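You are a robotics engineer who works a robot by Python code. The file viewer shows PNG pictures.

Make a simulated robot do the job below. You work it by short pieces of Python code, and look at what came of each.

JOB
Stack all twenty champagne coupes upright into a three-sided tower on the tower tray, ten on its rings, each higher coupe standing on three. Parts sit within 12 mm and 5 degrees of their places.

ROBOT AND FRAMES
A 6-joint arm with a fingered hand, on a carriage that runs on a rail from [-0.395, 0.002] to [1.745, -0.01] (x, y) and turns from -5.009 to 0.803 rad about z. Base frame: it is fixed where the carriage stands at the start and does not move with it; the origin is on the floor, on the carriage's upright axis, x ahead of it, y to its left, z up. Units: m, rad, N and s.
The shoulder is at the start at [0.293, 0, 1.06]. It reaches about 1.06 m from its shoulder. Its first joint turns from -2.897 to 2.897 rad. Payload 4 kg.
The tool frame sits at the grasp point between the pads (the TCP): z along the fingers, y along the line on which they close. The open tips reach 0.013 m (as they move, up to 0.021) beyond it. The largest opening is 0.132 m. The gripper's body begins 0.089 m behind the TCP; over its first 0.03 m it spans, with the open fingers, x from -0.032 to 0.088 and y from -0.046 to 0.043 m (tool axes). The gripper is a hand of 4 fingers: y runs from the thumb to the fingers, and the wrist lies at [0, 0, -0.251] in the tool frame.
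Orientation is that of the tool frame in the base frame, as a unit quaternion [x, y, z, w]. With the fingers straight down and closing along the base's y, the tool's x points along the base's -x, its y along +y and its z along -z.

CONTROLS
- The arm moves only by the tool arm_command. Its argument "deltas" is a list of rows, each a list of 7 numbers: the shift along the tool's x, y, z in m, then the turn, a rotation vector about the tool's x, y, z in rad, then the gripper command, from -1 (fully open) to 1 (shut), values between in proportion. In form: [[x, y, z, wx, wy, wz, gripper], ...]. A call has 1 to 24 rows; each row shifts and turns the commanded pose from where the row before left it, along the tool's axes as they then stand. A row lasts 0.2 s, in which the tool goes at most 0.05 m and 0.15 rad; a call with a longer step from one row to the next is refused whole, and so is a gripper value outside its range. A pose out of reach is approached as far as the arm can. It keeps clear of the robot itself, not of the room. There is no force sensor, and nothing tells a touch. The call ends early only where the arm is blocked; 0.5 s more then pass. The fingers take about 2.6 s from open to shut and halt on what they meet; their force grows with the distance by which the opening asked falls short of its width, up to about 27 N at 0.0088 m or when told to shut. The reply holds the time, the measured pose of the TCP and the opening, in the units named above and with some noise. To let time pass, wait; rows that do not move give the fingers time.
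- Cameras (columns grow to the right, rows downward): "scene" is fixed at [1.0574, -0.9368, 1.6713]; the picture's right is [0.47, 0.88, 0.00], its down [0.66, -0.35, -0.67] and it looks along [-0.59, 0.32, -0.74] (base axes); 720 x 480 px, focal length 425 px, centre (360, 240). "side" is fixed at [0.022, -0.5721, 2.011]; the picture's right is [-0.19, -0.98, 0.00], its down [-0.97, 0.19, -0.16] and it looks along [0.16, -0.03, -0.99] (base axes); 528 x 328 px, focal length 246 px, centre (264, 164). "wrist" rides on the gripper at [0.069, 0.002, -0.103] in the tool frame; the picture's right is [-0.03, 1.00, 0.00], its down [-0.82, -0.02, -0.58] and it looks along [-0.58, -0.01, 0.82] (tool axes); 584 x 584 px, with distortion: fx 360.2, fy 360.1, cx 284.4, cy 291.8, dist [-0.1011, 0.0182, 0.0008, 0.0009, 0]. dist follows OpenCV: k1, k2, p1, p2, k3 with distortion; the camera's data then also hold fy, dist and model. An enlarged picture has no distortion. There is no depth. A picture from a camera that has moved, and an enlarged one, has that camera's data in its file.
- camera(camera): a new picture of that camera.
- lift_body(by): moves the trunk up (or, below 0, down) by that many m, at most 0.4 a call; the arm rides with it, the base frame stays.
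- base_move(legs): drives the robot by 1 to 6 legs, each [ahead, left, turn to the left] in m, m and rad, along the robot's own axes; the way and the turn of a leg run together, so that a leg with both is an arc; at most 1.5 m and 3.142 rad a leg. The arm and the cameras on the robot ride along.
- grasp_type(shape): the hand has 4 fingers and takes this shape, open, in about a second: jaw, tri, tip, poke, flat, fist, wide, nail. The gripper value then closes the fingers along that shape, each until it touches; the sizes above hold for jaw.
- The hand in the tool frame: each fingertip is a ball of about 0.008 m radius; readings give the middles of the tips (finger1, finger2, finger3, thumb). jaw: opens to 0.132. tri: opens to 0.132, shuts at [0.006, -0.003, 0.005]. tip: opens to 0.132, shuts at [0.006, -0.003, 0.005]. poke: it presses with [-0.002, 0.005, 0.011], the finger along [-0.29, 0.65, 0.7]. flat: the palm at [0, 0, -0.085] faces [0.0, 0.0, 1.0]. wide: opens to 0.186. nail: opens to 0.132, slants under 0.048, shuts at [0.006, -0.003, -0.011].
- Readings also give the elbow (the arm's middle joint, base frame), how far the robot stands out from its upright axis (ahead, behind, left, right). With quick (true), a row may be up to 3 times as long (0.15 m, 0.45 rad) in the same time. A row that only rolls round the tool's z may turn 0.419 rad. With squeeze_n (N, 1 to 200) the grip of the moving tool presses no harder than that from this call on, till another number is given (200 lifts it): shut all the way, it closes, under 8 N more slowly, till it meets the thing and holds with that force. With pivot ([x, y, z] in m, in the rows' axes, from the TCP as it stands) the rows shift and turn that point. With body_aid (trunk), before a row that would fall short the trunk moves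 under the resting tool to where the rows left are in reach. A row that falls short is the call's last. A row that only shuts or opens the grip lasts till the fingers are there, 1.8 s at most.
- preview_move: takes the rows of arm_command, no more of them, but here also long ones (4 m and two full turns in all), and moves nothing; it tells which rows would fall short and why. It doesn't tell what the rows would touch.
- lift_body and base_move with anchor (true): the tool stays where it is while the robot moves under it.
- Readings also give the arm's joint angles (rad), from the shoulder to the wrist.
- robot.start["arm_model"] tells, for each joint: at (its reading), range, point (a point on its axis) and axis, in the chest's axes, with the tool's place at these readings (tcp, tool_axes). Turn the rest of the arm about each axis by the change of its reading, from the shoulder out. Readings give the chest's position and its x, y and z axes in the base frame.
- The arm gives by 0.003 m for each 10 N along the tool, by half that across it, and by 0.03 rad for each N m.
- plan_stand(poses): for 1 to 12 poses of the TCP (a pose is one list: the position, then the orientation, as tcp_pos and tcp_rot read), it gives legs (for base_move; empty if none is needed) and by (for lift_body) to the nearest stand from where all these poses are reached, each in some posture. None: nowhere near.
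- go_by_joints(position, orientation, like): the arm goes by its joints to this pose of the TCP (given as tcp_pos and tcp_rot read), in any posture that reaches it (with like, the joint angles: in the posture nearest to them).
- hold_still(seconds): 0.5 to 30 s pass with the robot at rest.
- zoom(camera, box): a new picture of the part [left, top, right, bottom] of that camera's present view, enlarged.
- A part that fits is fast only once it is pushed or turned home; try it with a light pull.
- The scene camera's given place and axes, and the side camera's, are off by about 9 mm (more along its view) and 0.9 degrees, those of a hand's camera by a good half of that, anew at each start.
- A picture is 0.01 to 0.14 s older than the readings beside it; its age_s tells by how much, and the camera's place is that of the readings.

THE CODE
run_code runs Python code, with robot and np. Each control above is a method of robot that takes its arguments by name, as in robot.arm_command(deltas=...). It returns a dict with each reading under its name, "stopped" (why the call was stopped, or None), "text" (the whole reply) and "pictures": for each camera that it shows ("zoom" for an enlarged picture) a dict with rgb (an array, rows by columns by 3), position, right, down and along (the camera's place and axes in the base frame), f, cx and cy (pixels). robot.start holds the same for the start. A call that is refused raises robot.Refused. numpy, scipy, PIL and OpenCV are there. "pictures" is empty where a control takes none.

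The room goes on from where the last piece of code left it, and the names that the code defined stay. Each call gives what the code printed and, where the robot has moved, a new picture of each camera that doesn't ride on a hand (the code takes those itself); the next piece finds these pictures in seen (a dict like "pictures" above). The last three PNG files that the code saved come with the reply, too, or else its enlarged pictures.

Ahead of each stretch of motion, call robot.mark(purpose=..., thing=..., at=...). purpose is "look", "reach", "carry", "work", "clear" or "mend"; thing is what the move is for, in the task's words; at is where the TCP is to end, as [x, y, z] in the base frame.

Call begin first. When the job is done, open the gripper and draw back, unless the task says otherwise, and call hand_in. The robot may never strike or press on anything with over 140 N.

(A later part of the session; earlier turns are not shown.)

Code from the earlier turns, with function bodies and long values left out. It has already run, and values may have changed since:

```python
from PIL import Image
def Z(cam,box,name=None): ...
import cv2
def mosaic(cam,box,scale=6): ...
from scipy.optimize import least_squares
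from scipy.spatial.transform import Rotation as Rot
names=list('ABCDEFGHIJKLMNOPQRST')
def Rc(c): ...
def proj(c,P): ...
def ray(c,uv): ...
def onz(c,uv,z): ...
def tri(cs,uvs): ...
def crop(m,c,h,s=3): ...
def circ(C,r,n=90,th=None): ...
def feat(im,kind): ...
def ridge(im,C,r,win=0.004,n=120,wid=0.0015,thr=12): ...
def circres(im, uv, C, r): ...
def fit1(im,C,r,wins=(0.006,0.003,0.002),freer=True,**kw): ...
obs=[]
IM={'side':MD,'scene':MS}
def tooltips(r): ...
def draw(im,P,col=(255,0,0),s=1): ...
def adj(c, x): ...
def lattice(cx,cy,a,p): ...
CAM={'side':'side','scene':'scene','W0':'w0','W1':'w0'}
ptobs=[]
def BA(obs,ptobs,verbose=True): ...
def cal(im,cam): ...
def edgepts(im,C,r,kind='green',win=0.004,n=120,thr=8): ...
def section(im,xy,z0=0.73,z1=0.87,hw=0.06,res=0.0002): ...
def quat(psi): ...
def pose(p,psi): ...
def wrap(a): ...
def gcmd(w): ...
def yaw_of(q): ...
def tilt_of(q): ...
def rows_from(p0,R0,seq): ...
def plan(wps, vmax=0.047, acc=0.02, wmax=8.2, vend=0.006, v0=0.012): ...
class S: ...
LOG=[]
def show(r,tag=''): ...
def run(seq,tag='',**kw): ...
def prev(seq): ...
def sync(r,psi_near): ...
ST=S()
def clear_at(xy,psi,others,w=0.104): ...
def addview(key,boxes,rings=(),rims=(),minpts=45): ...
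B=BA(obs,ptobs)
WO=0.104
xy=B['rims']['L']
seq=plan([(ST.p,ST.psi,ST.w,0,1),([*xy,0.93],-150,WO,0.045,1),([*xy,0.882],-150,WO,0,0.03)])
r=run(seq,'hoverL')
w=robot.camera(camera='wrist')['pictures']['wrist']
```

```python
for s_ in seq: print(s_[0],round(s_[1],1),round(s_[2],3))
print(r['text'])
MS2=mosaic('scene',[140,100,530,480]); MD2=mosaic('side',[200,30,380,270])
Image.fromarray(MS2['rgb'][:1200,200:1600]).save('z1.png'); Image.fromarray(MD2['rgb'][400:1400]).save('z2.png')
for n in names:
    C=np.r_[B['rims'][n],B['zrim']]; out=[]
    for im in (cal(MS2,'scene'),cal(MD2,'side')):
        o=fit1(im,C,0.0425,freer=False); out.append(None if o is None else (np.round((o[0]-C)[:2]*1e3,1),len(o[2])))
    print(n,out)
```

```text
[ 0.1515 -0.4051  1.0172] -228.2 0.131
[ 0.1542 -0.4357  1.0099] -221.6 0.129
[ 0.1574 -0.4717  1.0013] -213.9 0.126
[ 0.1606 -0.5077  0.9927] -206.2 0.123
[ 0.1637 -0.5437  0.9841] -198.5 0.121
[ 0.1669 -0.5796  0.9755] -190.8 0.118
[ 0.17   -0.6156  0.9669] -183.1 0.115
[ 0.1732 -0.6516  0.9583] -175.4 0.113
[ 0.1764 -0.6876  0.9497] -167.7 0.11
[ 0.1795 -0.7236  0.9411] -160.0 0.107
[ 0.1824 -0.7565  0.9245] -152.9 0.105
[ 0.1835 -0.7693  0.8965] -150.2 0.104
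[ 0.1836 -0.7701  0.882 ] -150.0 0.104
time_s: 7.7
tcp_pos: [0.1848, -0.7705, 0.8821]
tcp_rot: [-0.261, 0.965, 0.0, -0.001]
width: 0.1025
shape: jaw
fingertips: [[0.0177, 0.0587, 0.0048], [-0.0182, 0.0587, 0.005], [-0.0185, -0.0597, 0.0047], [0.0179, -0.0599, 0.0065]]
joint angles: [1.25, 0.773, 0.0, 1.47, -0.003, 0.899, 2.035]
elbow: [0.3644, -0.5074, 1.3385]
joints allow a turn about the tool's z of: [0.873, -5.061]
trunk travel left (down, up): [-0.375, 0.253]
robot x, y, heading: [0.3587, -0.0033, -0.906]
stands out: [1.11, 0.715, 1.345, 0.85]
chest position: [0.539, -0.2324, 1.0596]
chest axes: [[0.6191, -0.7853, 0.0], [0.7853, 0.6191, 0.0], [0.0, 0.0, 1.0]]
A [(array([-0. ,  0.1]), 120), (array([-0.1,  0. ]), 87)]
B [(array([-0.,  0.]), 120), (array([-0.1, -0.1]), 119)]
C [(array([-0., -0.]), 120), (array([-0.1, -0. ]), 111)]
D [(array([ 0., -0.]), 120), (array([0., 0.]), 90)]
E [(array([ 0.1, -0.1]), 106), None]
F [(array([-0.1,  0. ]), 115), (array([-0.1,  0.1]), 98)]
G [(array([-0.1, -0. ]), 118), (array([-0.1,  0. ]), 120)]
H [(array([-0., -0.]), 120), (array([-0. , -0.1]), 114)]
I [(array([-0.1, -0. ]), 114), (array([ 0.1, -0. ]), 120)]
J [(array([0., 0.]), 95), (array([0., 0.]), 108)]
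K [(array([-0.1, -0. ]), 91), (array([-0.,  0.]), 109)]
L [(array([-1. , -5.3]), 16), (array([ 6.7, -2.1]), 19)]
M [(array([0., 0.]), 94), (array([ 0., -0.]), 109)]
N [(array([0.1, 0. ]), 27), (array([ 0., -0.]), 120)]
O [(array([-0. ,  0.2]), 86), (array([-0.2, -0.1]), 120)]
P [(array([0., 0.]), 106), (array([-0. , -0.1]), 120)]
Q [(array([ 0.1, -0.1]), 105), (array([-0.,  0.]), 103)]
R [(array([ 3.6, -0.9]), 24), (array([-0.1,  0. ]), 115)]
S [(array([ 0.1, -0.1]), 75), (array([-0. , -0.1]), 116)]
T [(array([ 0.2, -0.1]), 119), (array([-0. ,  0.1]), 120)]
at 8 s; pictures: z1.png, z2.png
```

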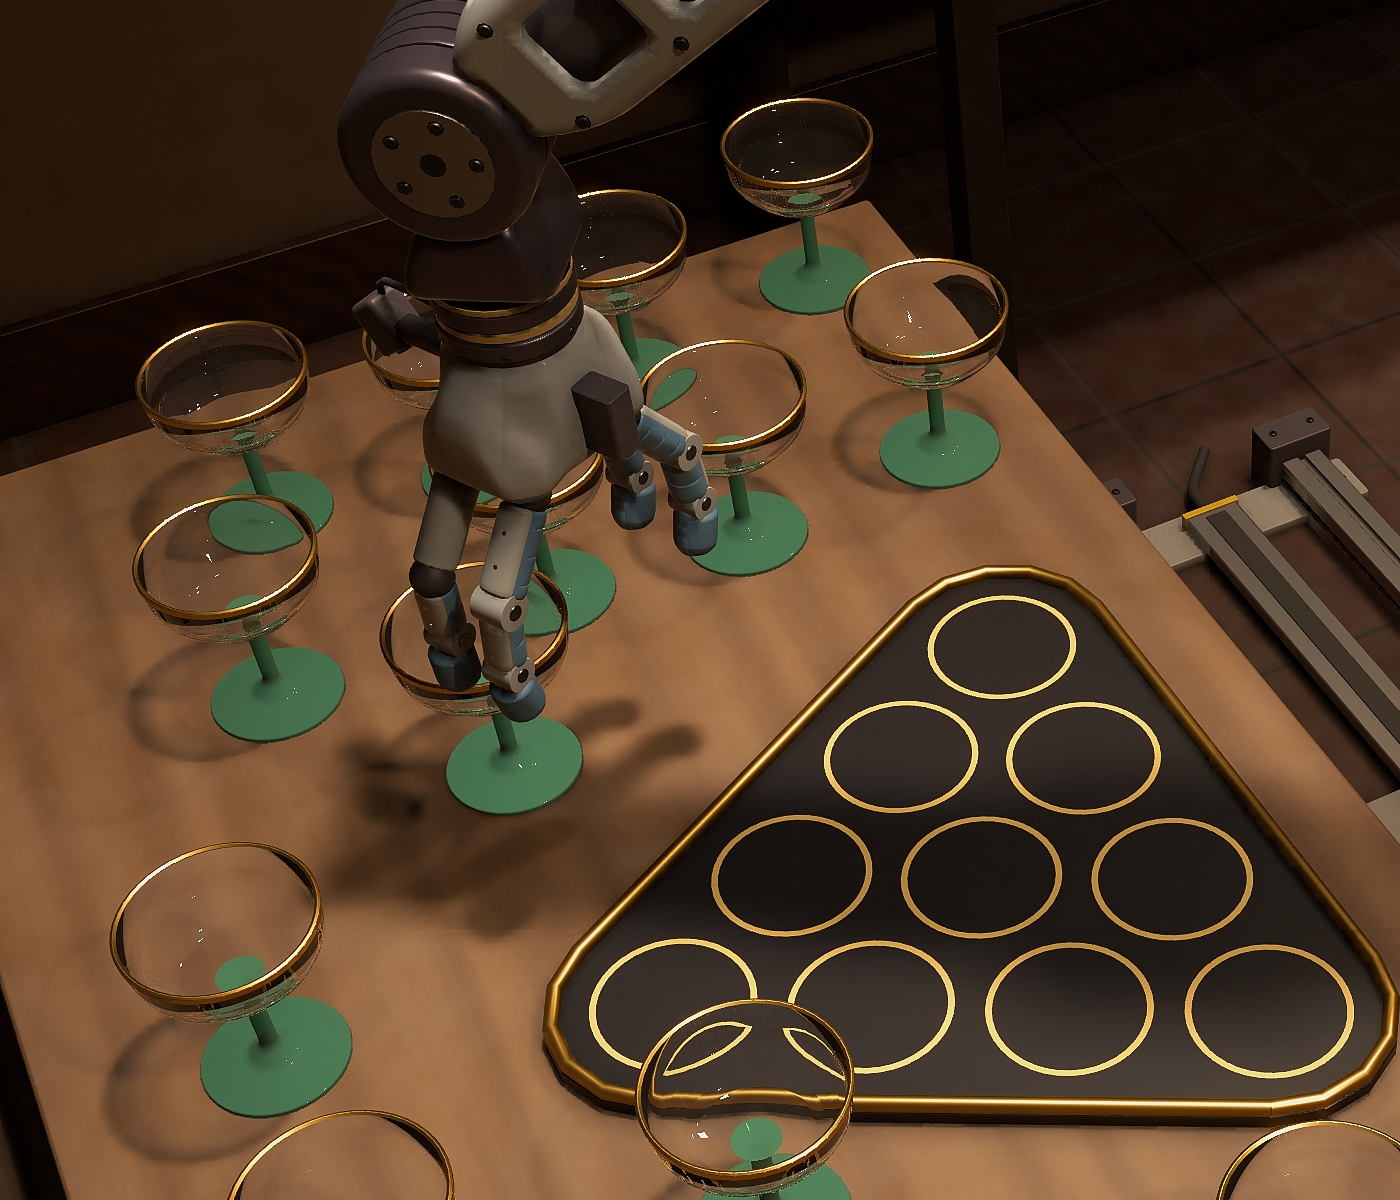

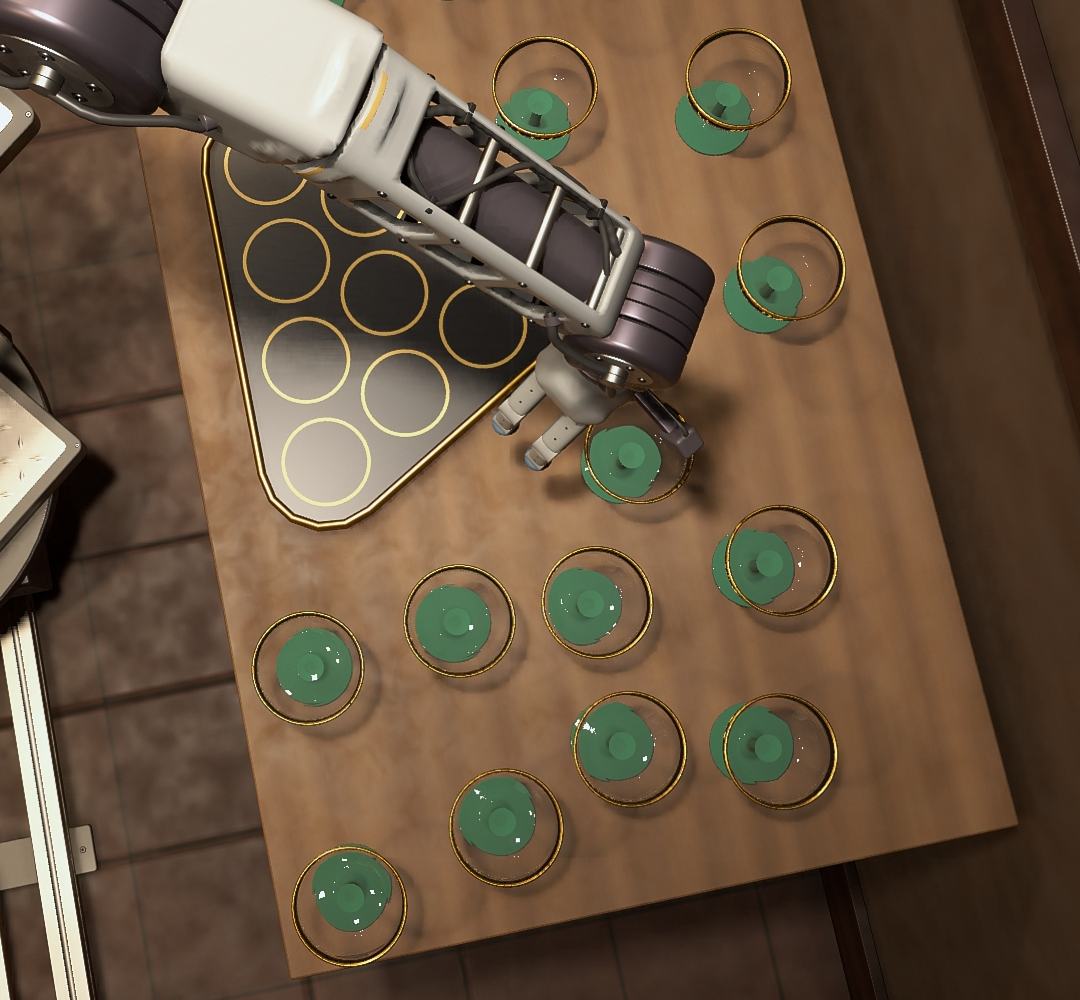

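```python
o=fit1(cal(MD2,'side'),onz(cal(MD2,'side'),np.array([638,848.]),B['zrim']),0.0425,freer=False); print(o[0],len(o[2]))
o2=fit1(cal(MS2,'scene'),o[0],0.0425,freer=False); print(o2[0],len(o2[2]))
wz=cal(Z('wrist',[130,0,410,280]),'wrist'); o3=fit1(wz,o[0],0.0425,freer=True); print(o3[0],o3[1],len(o3[2]))
Lnew=o[0][:2].copy(); print('shift',Lnew-B['rims']['L'])
addview('w2',[[120,180,490,550]],rings=[0,1,2,3,4,5,6,7,8],minpts=70)
B=BA(obs,ptobs)
Image.fromarray(wz['rgb']).save('z1.png')
```

```text
[ 0.1332 -0.8062  0.8384] 69
[ 0.1328 -0.8053  0.8384] 66
[ 0.131  -0.8112  0.8384] 0.04236928665126559 68
shift [-0.0504 -0.036 ]
w2_0 0 [-2.5 -5.2] 120 0.08
w2_0 1 [-2.6 -5.2] 120 0.09
w2_0 2 [-2.7 -5.2] 120 0.08
w2_0 3 [-2.8 -5.2] 101 0.23
w2_0 4 [-2.5 -5.1] 120 0.09
w2_0 5 [-2.6 -5.1] 120 0.08
w2_0 6 [-2.7 -5.2] 120 0.07
w2_0 7 [-2.5 -5. ] 80 0.11
w2_0 8 [-2.5 -5.1] 104 0.23
rms 0.4814398018662921
scene [-0.0085  0.0081 -0.0006 -0.0072 -0.0092  0.0222] +- [0.0021 0.0011 0.0025 0.0005 0.0016 0.0017]
side [0.0011 0.0053 0.0056 0.0037 0.0064 0.0143] +- [0.0014 0.0013 0.0024 0.001  0.001  0.0022]
he [ 0.0001  0.0008  0.0071  0.0043 -0.0065 -0.0077] +- [0.0008 0.001  0.001  0.0009 0.0016 0.002 ]
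lat [ 0.3201 -0.6414 -0.0071  0.0908] +- [0.0006 0.0006 0.0022 0.0002]
zring 0.7483759791996786 +- 0.0013868992197852796
rring 0.03683312622457308 +- 8.531892137584889e-05
zrim 0.8379255603540601 +- 0.0012781475545734818
rrim {'scene': np.float64(0.04274095551139666), 'side': np.float64(0.04276173249347268), 'w': np.float64(0.042751597432033155)} +- {'scene': np.float64(0.000111346711986642), 'side': np.float64(0.00010882641993161962), 'w': np.float64(0.00012413424142374889)}
w {'w0': array([-0.001 ,  0.    , -0.0004,  0.0007, -0.0013, -0.0003]), 'w1': array([ 0.0002, -0.0002, -0.0003, -0.0003,  0.0006,  0.0002]), 'w2': array([ 0.0005,  0.0001,  0.0009, -0.0001,  0.0003, -0.0004])} +-
at 8 s; pictures: z1.png
```

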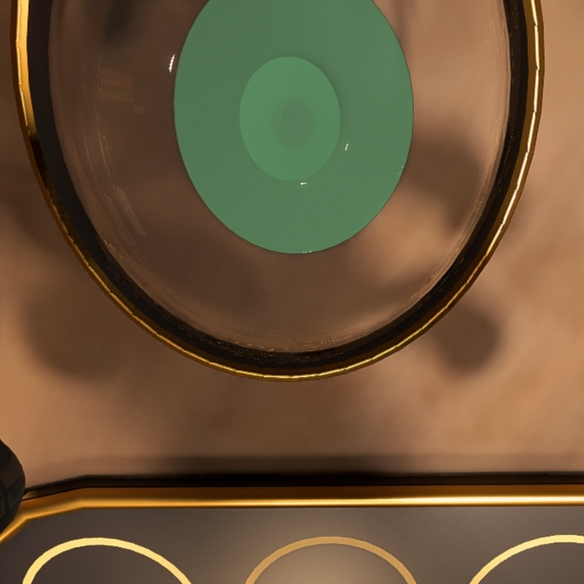

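```python
o=fit1(cal(MD2,'side'),onz(cal(MD2,'side'),np.array([638,848.]),B['zrim']),0.0427,freer=False); print(o[0],len(o[2]))
wz=cal(Z('wrist',[130,0,410,280]),'wrist'); o3=fit1(wz,o[0],0.0427,freer=True); print(o3[0],o3[1],len(o3[2]))
POS={n:B['rims'][n].copy() for n in names}; POS['L']=o3[0][:2].copy()
print(clear_at(POS['L'],-150,[POS[m] for m in names if m!='L']))
xy=POS['L']
robot.mark(purpose='reach',thing='champagne coupe',at=[*map(float,xy),0.834])
seq=plan([(ST.p,ST.psi,ST.w,0,1),([*xy,0.876],-150,WO,0.015,1),([*xy,0.862],-150,WO,0,0.03)])
print(len(seq))
r=run(seq,'hoverL2')
w=robot.camera(camera='wrist')['pictures']['wrist']; Image.fromarray(w['rgb']).save('z1.png')
wz=cal(Z('wrist',[110,40,450,380]),'wrist'); o3=fit1(wz,np.r_[xy,B['zrim']],0.0427,freer=True); print(o3[0],o3[1],len(o3[2]))
```

```text
[ 0.1312 -0.8094  0.8379] 70
[ 0.1315 -0.8103  0.8379] 0.0427946880004079 68
0.014139448225892326
4
hoverL2 t 8.9 err mm [-0.3 -0.  -0.6] yaw 0.13 tilt [-0.03  0.11] w 0.1028 q [1.281, 0.942, 0.0, 1.182, -0.002, 1.018, 2.004] chest [0.539, -0.2324, 1.0595] stopped None
[ 0.1309 -0.8098  0.8379] 0.04026744945541822 26
at 9 s; pictures: scene, side, z1.png
```

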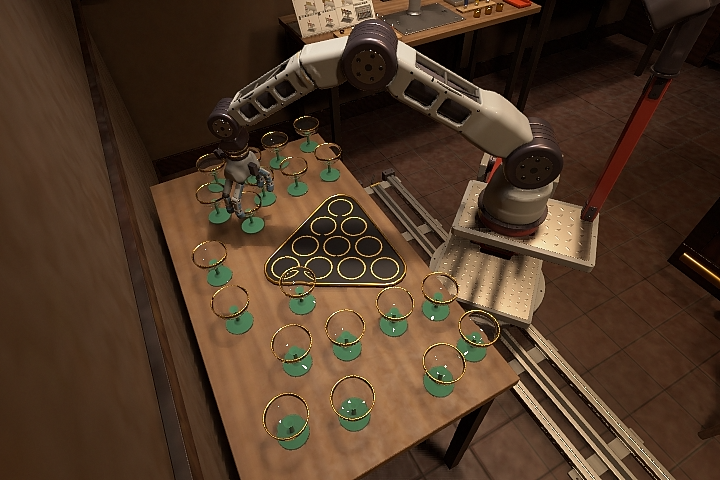

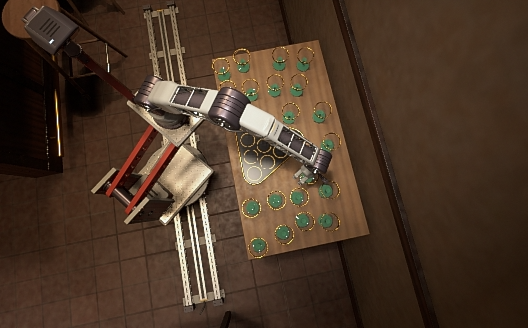

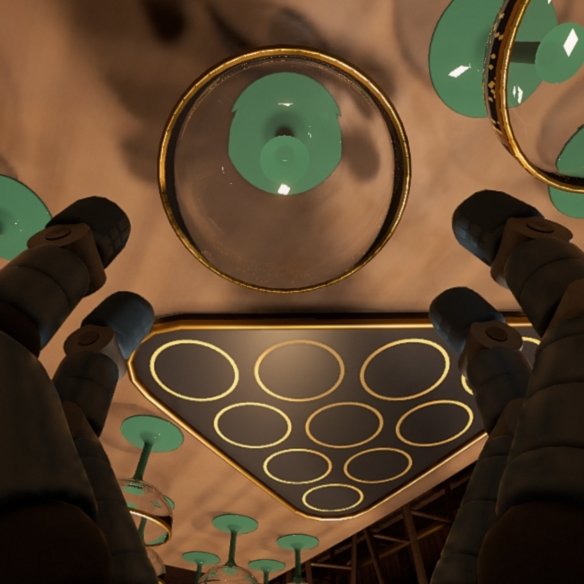

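```python
def where(uv=(285,170)):
    w=cal(robot.camera(camera='wrist')['pictures']['wrist'],'wrist')
    C=onz(w,np.array(uv,float),B['zrim'])
    wz=cal(Z('wrist',[110,0,450,340]),'wrist'); o=fit1(wz,C,0.0427,wins=(0.012,0.006,0.003,0.002),freer=True); return o
o=where(); print(o[0],o[1],len(o[2]),o[3], o[0][:2]-POS['L'])
s1=cal(Z('scene',[190,150,310,250],'z1.png'),'scene')
s2=cal(Z('side',[270,145,358,200],'z2.png'),'side')
o2=fit1(s1,o[0],0.0427,freer=False); print(o2[0],len(o2[2]))
T=tooltips(ST.r); print(T, proj(s1,T))
```

```text
[ 0.1125 -0.823   0.8379] 0.042782433399547605 106 0.00025363688883798944 [-0.0189 -0.0128]
[ 0.1127 -0.8216  0.8379] 47
[[ 0.0853 -0.767   0.8567]
 [ 0.1165 -0.7492  0.8564]
 [ 0.1772 -0.8526  0.8566]
 [ 0.1458 -0.8711  0.8548]] [[406.8966 166.7047]
 [452.872  187.045 ]
 [318.4623 309.9385]
 [270.9667 289.9271]]
at 9 s; pictures: z1.png, z2.png
```

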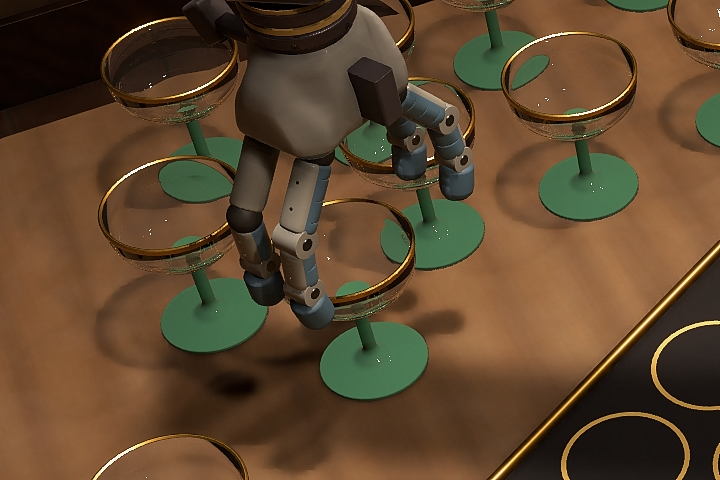

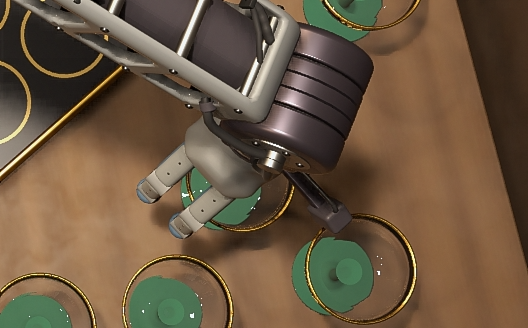

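```python
r=robot.hold_still(seconds=0.6); show(r); ST.r=r
o=where(); print(o[0],o[1],len(o[2]),o[3], o[0][:2]-POS['L'])
```

```text
t 9.5 err mm [-0.3  0.1 -0.2] yaw 0.13 tilt [-0.11 -0.03] w 0.1028 q [1.281, 0.941, 0.0, 1.183, -0.002, 1.016, 2.004] chest [0.539, -0.2324, 1.0595] stopped None
[ 0.1126 -0.823   0.8379] 0.04277582505842447 106 0.0002544358746393613 [-0.0188 -0.0128]
at 10 s; pictures: scene, side, 154_zoom.png
```

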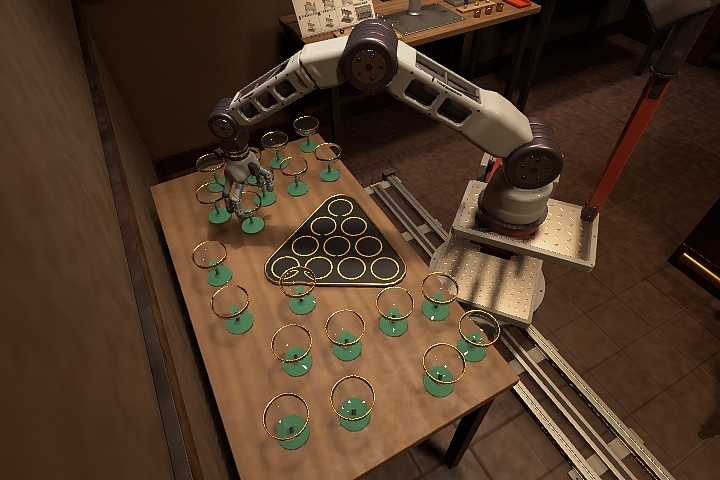

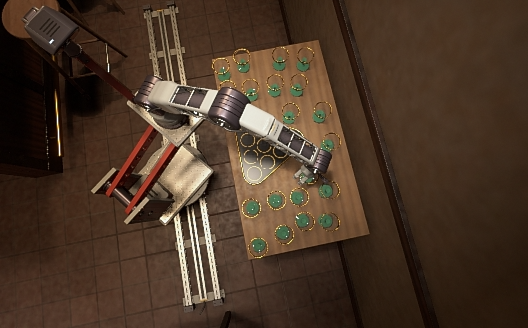

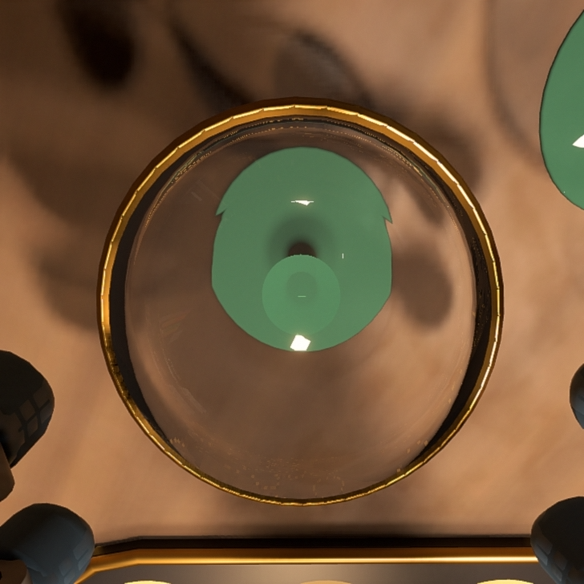

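```python
addview('w3',[[120,250,454,584]],rings=[0,1,2,3,4,5,6,7,8],minpts=70)
POS['L']=o[0][:2].copy()
print([(p,int(1e3*clear_at(POS['L'],p,[POS[m] for m in names if m!='L']))) for p in range(-190,-140,5)])
xy=POS['L']
robot.mark(purpose='reach',thing='champagne coupe',at=[*map(float,xy),0.834])
seq=plan([(ST.p,ST.psi,ST.w,0,1),([*xy,0.862],-175,WO,0,1)],vend=0.02)
print(len(seq))
r=run(seq,'hoverL3')
o=where((288,230)); print(o[0],o[1],len(o[2]),o[3], o[0][:2]-POS['L'])
w=robot.camera(camera='wrist')['pictures']['wrist']; Image.fromarray(w['rgb']).save('z1.png')
```

```text
w3_0 0 [-1.5 -0.9] 120 0.12
w3_0 1 [-1.4 -0.8] 120 0.08
w3_0 2 [-1.1 -0.7] 120 0.09
w3_0 3 [-1.  -0.5] 120 0.1
w3_0 4 [-1.3 -1. ] 120 0.11
w3_0 5 [-1.1 -0.8] 120 0.09
w3_0 6 [-0.9 -0.7] 120 0.07
w3_0 8 [-0.9 -0.9] 119 0.18
[(-190, 11), (-185, 15), (-180, 20), (-175, 16), (-170, 12), (-165, 8), (-160, 5), (-155, 3), (-150, 2), (-145, 1)]
5
hoverL3 t 11.0 err mm [ 1.9 -0.7  0. ] yaw -0.07 tilt [0. 0.] w 0.1028 q [1.292, 0.998, 0.0, 1.065, -0.002, 1.079, 2.433] chest [0.539, -0.2324, 1.0595] stopped None
[ 0.1123 -0.8225  0.8379] 0.04301982789349322 97 0.0002878629134898687 [-0.0003  0.0006]
at 11 s; pictures: scene, side, z1.png
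```

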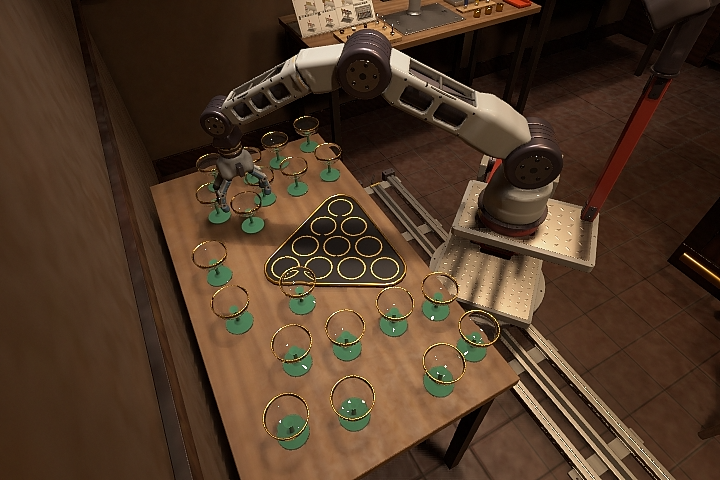

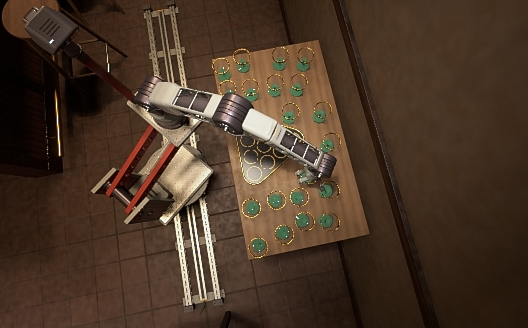

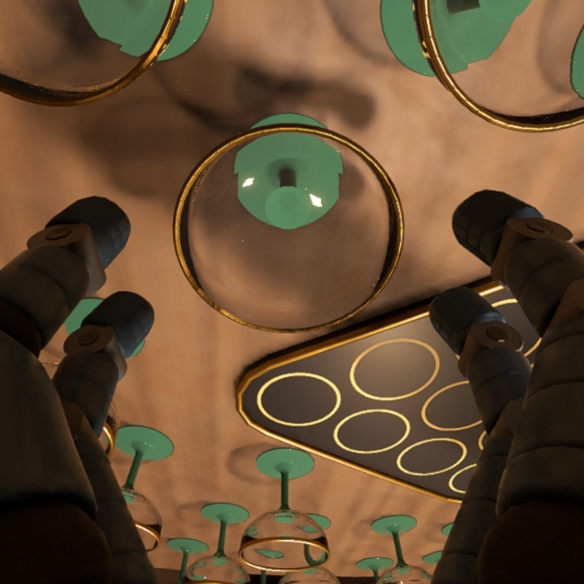

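```python
addview('w4',[[225,260,525,560]],rings=[2,3,5,6,1],minpts=70)
xy=o[0][:2]; ZG=0.834; WG=0.072
seq=plan([(ST.p,ST.psi,ST.w,0,1),([*xy,ZG],-175,WO,0,0.02)])
seq+=[(seq[-1][0],-175,WO),(seq[-1][0],-175,WG)]
r=run(seq,'gripL',squeeze_n=8); print(r['fingertips'])
o=where((288,290)); print(o[0],o[1],len(o[2]),o[3], o[0]-r['tcp_pos'])
w=robot.camera(camera='wrist')['pictures']['wrist']; Image.fromarray(w['rgb']).save('z1.png')
s1=cal(Z('scene',[190,160,310,240],'z2.png'),'scene')
```

```text
w4_0 2 [-0.8  0.5] 120 0.16
w4_0 3 [-0.8  0.3] 120 0.09
w4_0 5 [-0.8  0.2] 76 0.19
w4_0 6 [-1.   0.3] 120 0.12
w4_0 1 [-0.9  0.6] 117 0.15
gripL t 13.5 err mm [ 2.4  0.9 -0.9] yaw 0.04 tilt [-0.11 -0.01] w 0.0744 q [1.292, 1.03, 0.0, 1.08, -0.002, 1.031, 2.431] chest [0.539, -0.2324, 1.0595] stopped None
[[0.0172, 0.0427, 0.0051], [-0.018, 0.0415, 0.0049], [-0.0178, -0.045, 0.005], [0.0183, -0.0474, 0.0059]]
[ 0.1118 -0.8223  0.8379] 0.04264160780417689 74 0.00017379771968909904 [-0.0029 -0.0007  0.0048]
at 13 s; pictures: scene, side, z1.png, z2.png
```

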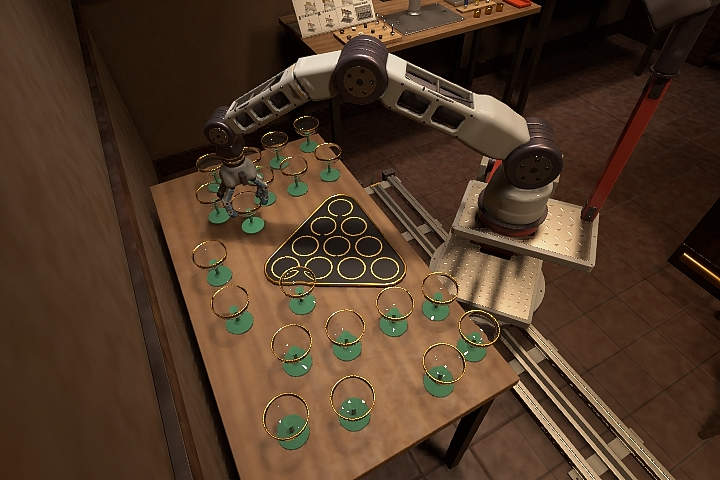

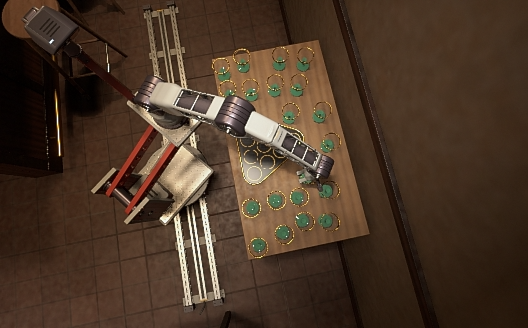

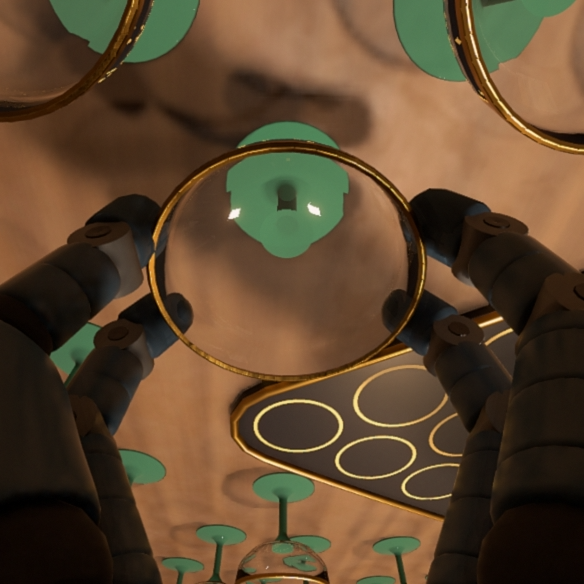

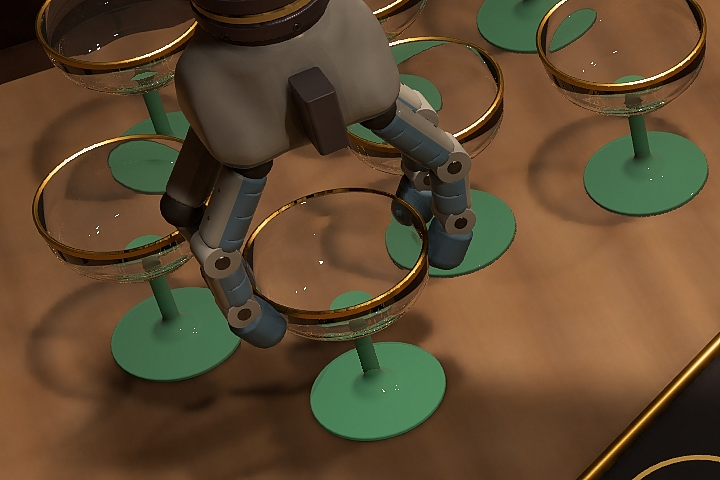

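```python
def bright(p,g=0.6): return np.clip((p['rgb']/255.)**g*255,0,255).astype(np.uint8)
a=Z('wrist',[60,170,260,370]); b=Z('wrist',[340,170,540,370])
Image.fromarray(np.hstack([bright(a),bright(b)])).save('z1.png')
s1=Z('scene',[190,160,310,240]); Image.fromarray(cv2.resize(bright(s1,0.7)[100:400,140:520],None,fx=3,fy=3,interpolation=cv2.INTER_CUBIC)).save('z2.png')
print(r['text'])
```

```text
time_s: 13.5
tcp_pos: [0.1147, -0.8216, 0.8331]
tcp_rot: [-0.044, 0.999, 0.0, -0.001]
width: 0.0744
shape: jaw
fingertips: [[0.0172, 0.0427, 0.0051], [-0.018, 0.0415, 0.0049], [-0.0178, -0.045, 0.005], [0.0183, -0.0474, 0.0059]]
joint angles: [1.292, 1.03, 0.0, 1.08, -0.002, 1.031, 2.431]
elbow: [0.3131, -0.5451, 1.2452]
joints allow a turn about the tool's z of: [0.524, -5.411]
trunk travel left (down, up): [-0.375, 0.253]
robot x, y, heading: [0.3587, -0.0032, -0.906]
stands out: [1.11, 0.715, 1.345, 0.85]
chest position: [0.539, -0.2324, 1.0595]
chest axes: [[0.6191, -0.7853, 0.0], [0.7853, 0.6191, 0.0], [0.0, 0.0, 1.0]]
at 13 s; pictures: z1.png, z2.png
```

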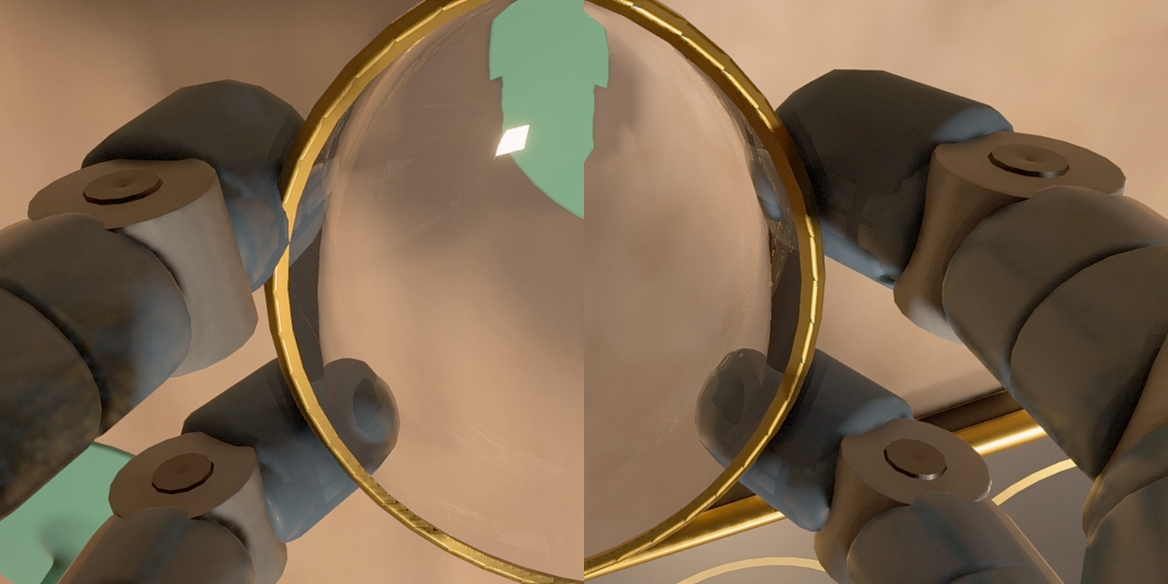

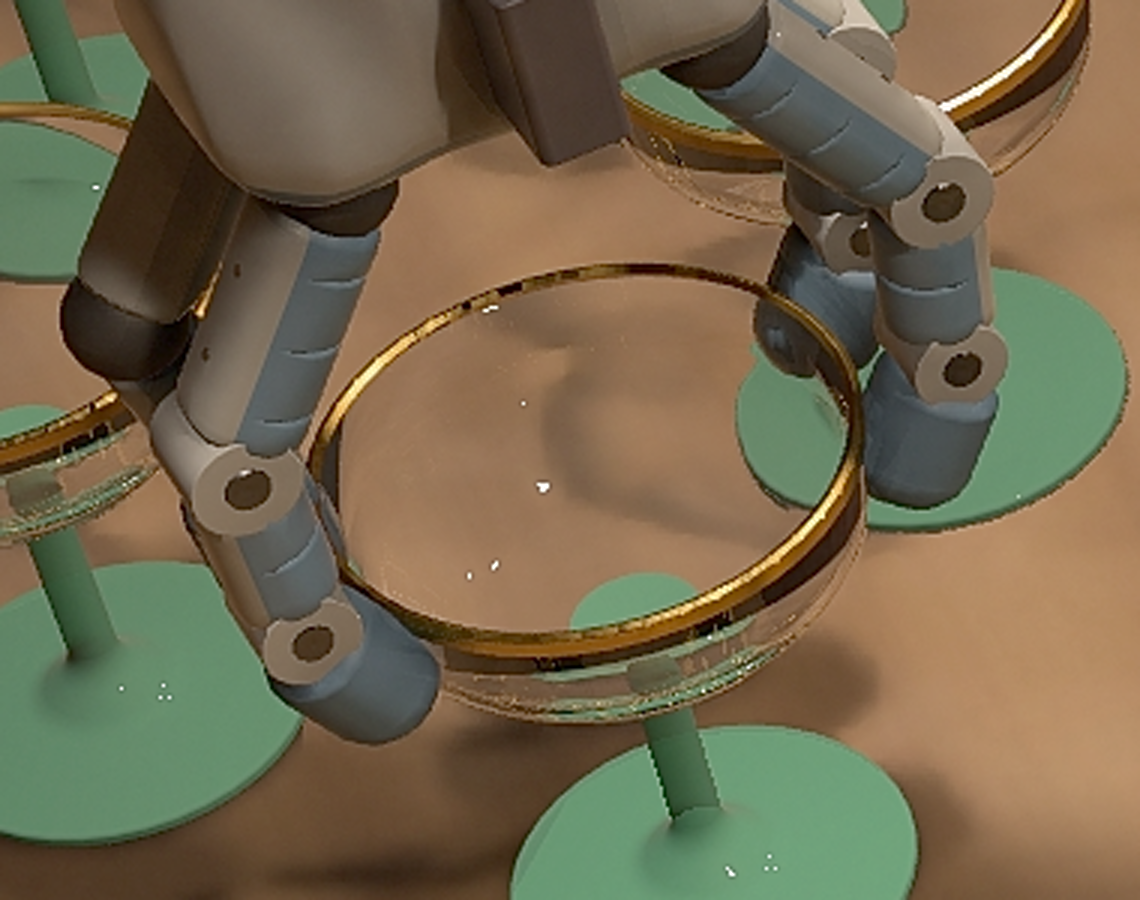

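```python
WG=0.062
p=ST.p.copy()
robot.mark(purpose='carry',thing='champagne coupe',at=[0.319,-0.799,0.843])
seq=[(p,ST.psi,WG)]+plan([(p,ST.psi,WG,0,1),(p+[0,0,0.03],ST.psi,WG,0,0.015)],v0=0.004)
r=run(seq,'liftL'); print(r['fingertips'])
def inhand(verbose=True,guess=(0,0,-0.005),save=None):
    # rim centre and foot centre in the tool frame (camera is rigid on the hand)
    im=Z('wrist',[120,90,460,430]); r=ST.r
    R=Rot.from_quat(r['tcp_rot']); 
    c=dict(im); c.update(position=HE['p'],right=HE['R'][:,0],down=HE['R'][:,1],along=HE['R'][:,2]); c=adj(c,B['he'])
    # work in a frame with z up: (x,-y,-z) of the tool
    F=np.diag([1,-1,-1.]); 
    for k in('position','right','down','along'): c[k]=F@c[k]
    C=F@np.array(guess,float)
    for w in (0.008,0.004,0.002):
        uv=ridge(c,C,RR,win=w,n=180,thr=6)
        o=least_squares(lambda x:circres(c,uv,x,RR),C,loss='cauchy',f_scale=1.5,x_scale=1e-3); C=o.x
    good=np.abs(o.fun)<3
    Cf=C-[0,0,0.0962]
    for w in (0.012,0.004,0.002):
        uf=edgepts(c,Cf,0.034,win=w,n=360,thr=12)
        q=onz(c,uf,C[2]); uf=uf[np.linalg.norm(q[:,:2]-C[:2],axis=1)>0.0455]
        if len(uf)<10: Cf=Cf*np.nan; break
        of=least_squares(lambda x:circres(c,uf,np.r_[x,Cf[2]],0.0341),Cf[:2],loss='cauchy',f_scale=1,x_scale=1e-3); Cf[:2]=of.x
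    if verbose: print('rim in tool mm',np.round(F@C*1e3,1),good.sum(),'foot',np.round(F@Cf*1e3,1),len(uf))
    if save:
        v=im['rgb'].copy()
        for u in np.r_[uv[good],uf]: cv2.circle(v,(int(u[0]),int(u[1])),1,(255,0,0),-1)
        Image.fromarray(v).save(save)
    return F@C,F@Cf
# nominal hand-eye from the wrist pictures and readings so far
w=robot.camera(camera='wrist')['pictures']['wrist']
def he_of(w,r):
    R=Rot.from_quat(r['tcp_rot']); return R.inv().apply(w['position']-np.array(r['tcp_pos'])),R.inv().as_matrix()@Rc(w)
print(he_of(w,r),he_of(robot.start['pictures']['wrist'],robot.start))
a,b=he_of(w,r),he_of(robot.start['pictures']['wrist'],robot.start)
HE=dict(p=(a[0]+b[0])/2,R=Rot.from_matrix([a[1],b[1]]).mean().as_matrix()); RR=0.0427
inhand(save='z1.png')
```

```text
liftL t 14.7 err mm [ 1.2 -0.3 -0.1] yaw 0.04 tilt [-0.11 -0.01] w 0.0737 q [1.292, 0.995, 0.0, 1.066, -0.002, 1.08, 2.431] chest [0.5389, -0.2325, 1.0595] stopped None
[[0.0177, 0.0419, 0.0056], [-0.0181, 0.0411, 0.0049], [-0.0178, -0.045, 0.005], [0.0183, -0.0474, 0.0059]]
(array([ 0.0717,  0.0005, -0.1032]), array([[-0.027 , -0.8159, -0.5776],
       [ 0.9996, -0.0221, -0.0155],
       [-0.0002, -0.5778,  0.8162]])) (array([ 0.07  ,  0.0023, -0.1032]), array([[-0.0221, -0.8159, -0.5778],
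       [ 0.9998, -0.0176, -0.0133],
       [ 0.0007, -0.578 ,  0.8161]]))
rim in tool mm [ 1.8 -0.4 -4.1] 112 foot [ 1.4 -0.7 92.1] 94
at 15 s; pictures: scene, side, z1.png
```

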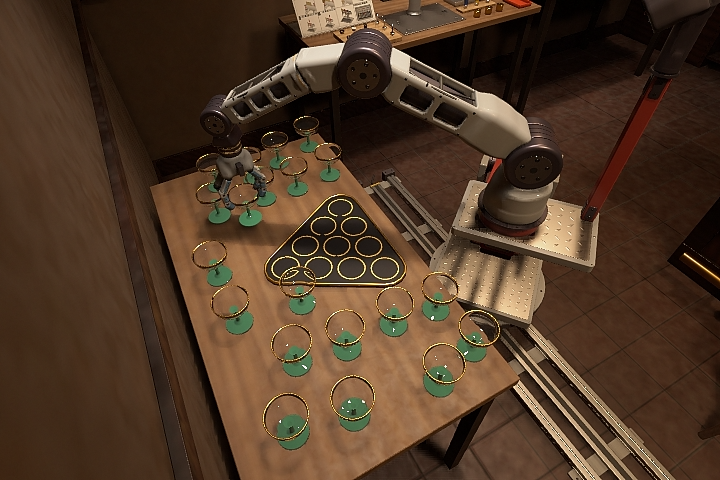

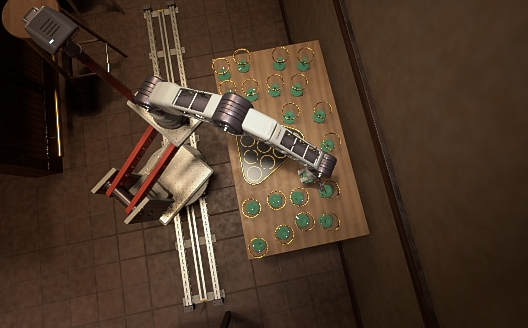

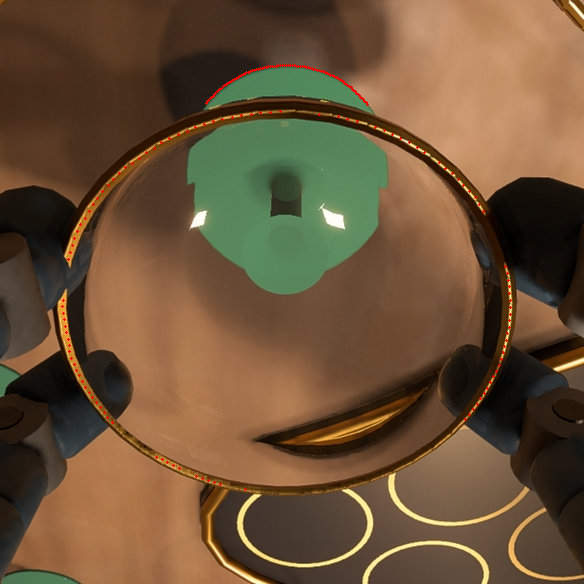

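```python
rd={'W0':robot.start,'w1_0':dict(tcp_pos=[0.1501,-0.3887,1.0211],tcp_rot=[0.436,0.9,0,0]),'w2_0':LOG[0][3],'w3_0':LOG[1][3],'w4_0':LOG[2][3]}
for k,v in rd.items():
    p,R=he_of(IM[k],v); print(k,p,R[:,0],R[:,2])
for i in range(3):
    w=robot.camera(camera='wrist')['pictures']['wrist']; print(w['position'],w['right'],w['age_s'])
print(robot.camera(camera='wrist')['text'])
B=BA(obs,ptobs)
```

```text
W0 [ 0.07    0.0023 -0.1032] [-0.0221  0.9998  0.0007] [-0.5778 -0.0133  0.8161]
w1_0 [ 0.0686  0.0009 -0.1033] [-0.0257  0.9997  0.001 ] [-0.5774 -0.0156  0.8163]
w2_0 [ 0.0701  0.0013 -0.1037] [-0.0268  0.9996 -0.001 ] [-0.5776 -0.0147  0.8162]
w3_0 [ 0.0696  0.0007 -0.1041] [-0.0242  0.9997  0.0014] [-0.5752 -0.0151  0.8179]
w4_0 [ 0.072   0.0021 -0.1043] [-0.0242  0.9997 -0.0013] [-0.5766 -0.0129  0.8169]
[ 0.0422 -0.8286  0.9672] [-0.061   0.9981  0.0002] 0.032
[ 0.0422 -0.8286  0.9672] [-0.061   0.9981  0.0002] 0.032
[ 0.0422 -0.8286  0.9672] [-0.061   0.9981  0.0002] 0.032
taken
rms 0.4693557544974449
scene [-0.0099  0.0083 -0.0012 -0.0071 -0.0082  0.0232] +- [0.0015 0.001  0.0019 0.0005 0.0012 0.0012]
side [0.001  0.0054 0.0051 0.0037 0.0066 0.0157] +- [0.0013 0.0013 0.002  0.001  0.001  0.0016]
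he [ 0.0004  0.0008  0.0071  0.0044 -0.0076 -0.0061] +- [0.0007 0.001  0.001  0.0007 0.0012 0.0015]
lat [ 0.3199 -0.6416 -0.0085  0.0908] +- [0.0005 0.0005 0.0016 0.0002]
zring 0.7482199495344792 +- 0.0012897397976949607
rring 0.03685124300342151 +- 6.52692790183365e-05
zrim 0.8378136317574276 +- 0.0012195101237970003
rrim {'scene': np.float64(0.04276279809415321), 'side': np.float64(0.0427838136811105), 'w': np.float64(0.042772896183809535)} +- {'scene': np.float64(9.273736773516144e-05), 'side': np.float64(8.921237516274043e-05), 'w': np.float64(0.0001089134563219978)}
w {'w0': array([-0.0011,  0.0001, -0.0004,  0.0006, -0.0011, -0.0007]), 'w1': array([ 0.0002, -0.0002, -0.0003, -0.0003,  0.0009, -0.0002]), 'w2': array([ 0.0005, -0.0002,  0.0007, -0.    ,  0.0005, -0.0008]), 'w3': array([ 0.0001,  0.0002, -0.0001, -0.0003,  0.0003,  0.0004]), 'w4': array([ 0.    ,  0.0002,  0.0003,  0.0003, -0.001 ,  0.0009])} +-
at 15 s; pictures: none, as the robot has not moved
```

```python
LAT=B['lat'].copy(); RING=lattice(*LAT); TG=lattice(LAT[0],LAT[1],LAT[2],0.092)
for n in names:
    if n!='L': POS[n]=B['rims'][n].copy()
RR=0.04277; ZR=B['zrim']
def tool2w(v,psi): return quat(np.radians(psi)).apply(v)
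def held(save=None,dz=0.004,off=(0,0,0),verbose=True):
    # held coupe: rim centre and foot centre in the world, and as offsets from the commanded TCP in tool axes
    im=Z('wrist',[100,70,480,450]); c=cal(im,'wrist'); C=ST.p+[0,0,dz]+tool2w(off,ST.psi)
    for w in (0.007,0.004,0.002):
        uv=ridge(c,C,RR,win=w,n=180,thr=6)
        o=least_squares(lambda x:circres(c,uv,x,RR),C,loss='cauchy',f_scale=1.5,x_scale=1e-3); C=o.x
    good=np.abs(o.fun)<3; Cf=C-[0,0,0.0962]
    for w in (0.012,0.004,0.002):
        uf=edgepts(c,Cf,0.034,win=w,n=360,thr=12)
        q=onz(c,uf,C[2]); uf=uf[np.linalg.norm(q[:,:2]-C[:2],axis=1)>0.0455]
        if len(uf)<10: Cf=Cf*np.nan; break
        of=least_squares(lambda x:circres(c,uf,np.r_[x,Cf[2]],0.0341),Cf[:2],loss='cauchy',f_scale=1,x_scale=1e-3); Cf[:2]=of.x
    a=ST.R.inv().apply(C-ST.p); b=ST.R.inv().apply(Cf-ST.p)
    if verbose: print('  rim',C,'in tool mm',np.round(a*1e3,1),good.sum(),'foot',np.round(b*1e3,1),len(uf))
    if save:
        v=im['rgb'].copy()
        for u in np.r_[uv[good],uf]: cv2.circle(v,(int(u[0]),int(u[1])),1,(255,0,0),-1)
        Image.fromarray(v).save(save)
    return C,Cf,a,b
C,Cf,a,b=held()
psi=-150; t=np.r_[TG[3],0]-tool2w([a[0],a[1],0],psi); print(t)
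robot.mark(purpose='carry',thing='champagne coupe',at=[float(t[0]),float(t[1]),0.842])
seq=plan([(ST.p,ST.psi,WG,0,1),([t[0]-0.003,t[1],0.872],psi,WG,0.015,0.04),([t[0],t[1],0.849],psi,WG,0,0.015)])
print(len(seq)); r=run(seq,'over3')
C,Cf,a,b=held('z1.png'); print(C[:2]-TG[3])
```

```text
rim [ 0.111  -0.8242  0.8679] in tool mm [ 1.4 -1.6 -3.9] 113 foot [ 1.3 -2.  92.3] 94
[ 0.3189 -0.7988  0.    ]
7
over3 t 16.5 err mm [ 2.1 -0.9 -0.6] yaw -0.2 tilt [0.19 0.17] w 0.0737 q [1.035, 0.75, 0.0, 1.621, 0.0, 0.773, 2.253] chest [0.5389, -0.2325, 1.0595] stopped None
  rim [ 0.3201 -0.7994  0.8539] in tool mm [-0.7 -1.1 -4.9] 138 foot [-1.2 -1.1 91.3] 97
[0.0016 0.0015]
at 17 s; pictures: scene, side, z1.png
```

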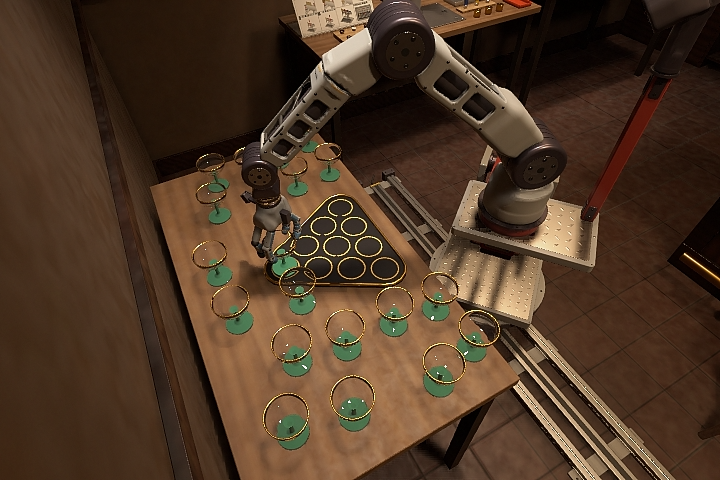

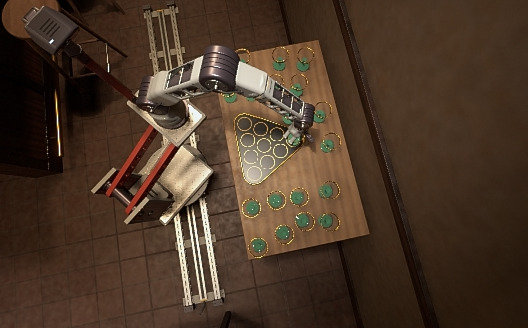

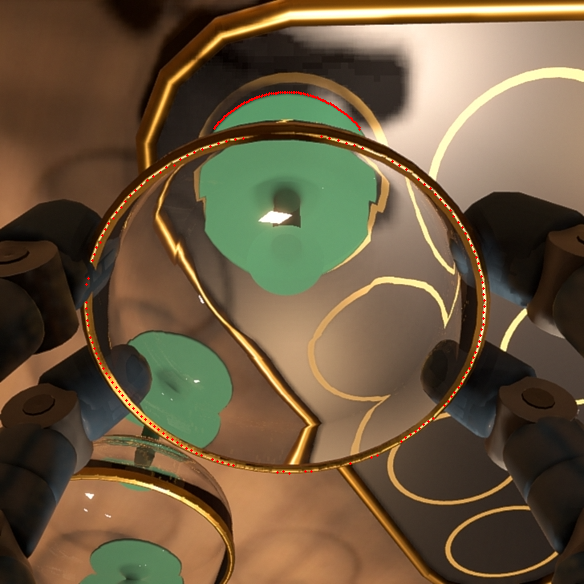

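```python
def zoomat(cam,P,half=0.065):
    base=cal({k:robot.start['pictures'][cam][k] for k in('position','right','down','along','f','cx','cy')},cam)
    u=proj(base,P); W,H={'scene':(720,480),'side':(528,328)}[cam]; tw,th=W/6,H/6
    x=np.clip(u[0]-tw/2,0,W-tw); y=np.clip(u[1]-th/2,0,H-th)
    return cal(Z(cam,[x,y,x+tw,y+th]),cam)
def rim3d(C,verbose=True,wins=(0.005,0.0025,0.0015),ims=None):
    C=np.array(C,float); ims=ims or [zoomat(c,C) for c in('scene','side')]
    for w in wins:
        uvs=[ridge(im,C,RR,win=w) for im in ims]
        f=lambda x:np.concatenate([circres(im,uv,x,RR)/im['f']*np.linalg.norm(x-im['position'])*1e3 for im,uv in zip(ims,uvs) if len(uv)]+[[(x[2]-C[2])*300]])
        o=least_squares(f,C,loss='cauchy',f_scale=0.4,x_scale=1e-3); C=o.x
    n=[int((np.abs(circres(im,uv,C,RR))/im['f']*np.linalg.norm(C-im['position'])<0.0007).sum()) if len(uv) else 0 for im,uv in zip(ims,uvs)]
    return C,n
print(rim3d(C), TG[3])
def wristfix(land,box=(0,0,584,584),heldC=None,verbose=True):
    # shift of the wrist picture's pose from known circles: list of (centre, radius)
    c=cal(Z('wrist',list(box)),'wrist'); d=np.zeros(3)
    for w in (0.004,0.002):
        U=[]
        for Cc,r_ in land:
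            uv=ridge(c,Cc-d,r_,win=w,thr=10)
            if heldC is not None and len(uv): uv=uv[np.min([np.linalg.norm(onz(c,uv,heldC[2]-dz)[:,:2]-heldC[:2],axis=1)-rr for dz,rr in((0,0.046),(0.012,0.043),(0.025,0.033))],axis=0)>0]
            U.append(uv)
        f=lambda x:np.concatenate([circres(c,uv,Cc-x,r_) for (Cc,r_),uv in zip(land,U) if len(uv)]+[x/0.002])
        o=least_squares(f,d,loss='cauchy',f_scale=0.5,x_scale=1e-3); d=o.x
    if verbose: print('  pose shift mm',np.round(d*1e3,1),[len(u) for u in U],int((np.abs(o.fun)<0.7).sum()))
    return d
land=[(np.r_[RING[i],B['zring']],B['rring']) for i in (3,6,1,0,8)]+[(np.r_[POS['I'],ZR],RR)]
d=wristfix(land,box=(100,0,560,460),heldC=C); print(C+d)
s=zoomat('scene',C-[0,0,0.05]); Image.fromarray(s['rgb']).save('z1.png')
```

```text
(array([ 0.3196, -0.8005,  0.8538]), [54, 33]) [ 0.3185 -0.801 ]
  pose shift mm [-0.1 -0.6 -0.5] [40, 64, 56, 88, 42, 55] 292
[ 0.3201 -0.8     0.8535]
at 17 s; pictures: z1.png
```

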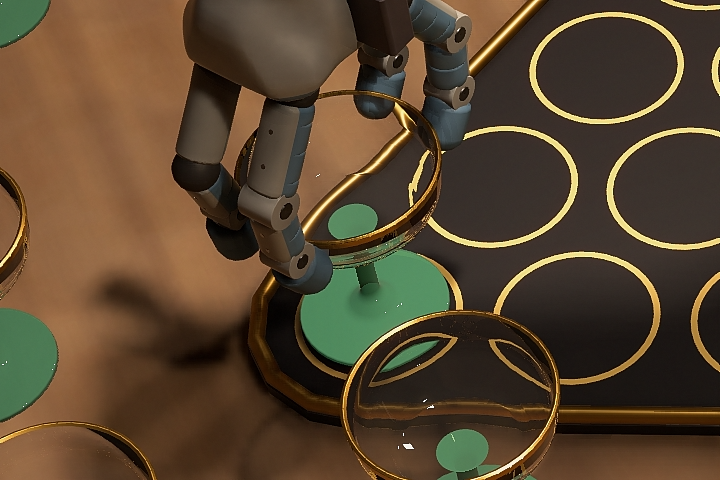

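```python
p=ST.p+[-0.0013,-0.0007,-0.0085]
seq=plan([(ST.p,ST.psi,WG,0,1),(p,ST.psi,WG,0,0.005)],v0=0.005,vend=0.003)
r=run(seq,'set3'); print(r['fingertips'])
C,Cf,a,b=held('z1.png'); print(C[:2]-TG[3]); print(rim3d(C))
```

```text
set3 t 17.4 err mm [ 1.8 -0.6  0.3] yaw -0.34 tilt [0.16 0.28] w 0.0736 q [1.038, 0.763, 0.0, 1.62, 0.002, 0.761, 2.251] chest [0.539, -0.2325, 1.0595] stopped None
[[0.0177, 0.0419, 0.0056], [-0.0181, 0.0411, 0.0049], [-0.0178, -0.045, 0.005], [0.0183, -0.0474, 0.0059]]
  rim [ 0.3181 -0.8013  0.8464] in tool mm [ 0.5 -1.7 -5.9] 141 foot [ 0.3 -1.2 90.3] 98
[-0.0005 -0.0003]
(array([ 0.3181, -0.8011,  0.8462]), [57, 29])
at 17 s; pictures: scene, side, z1.png
```

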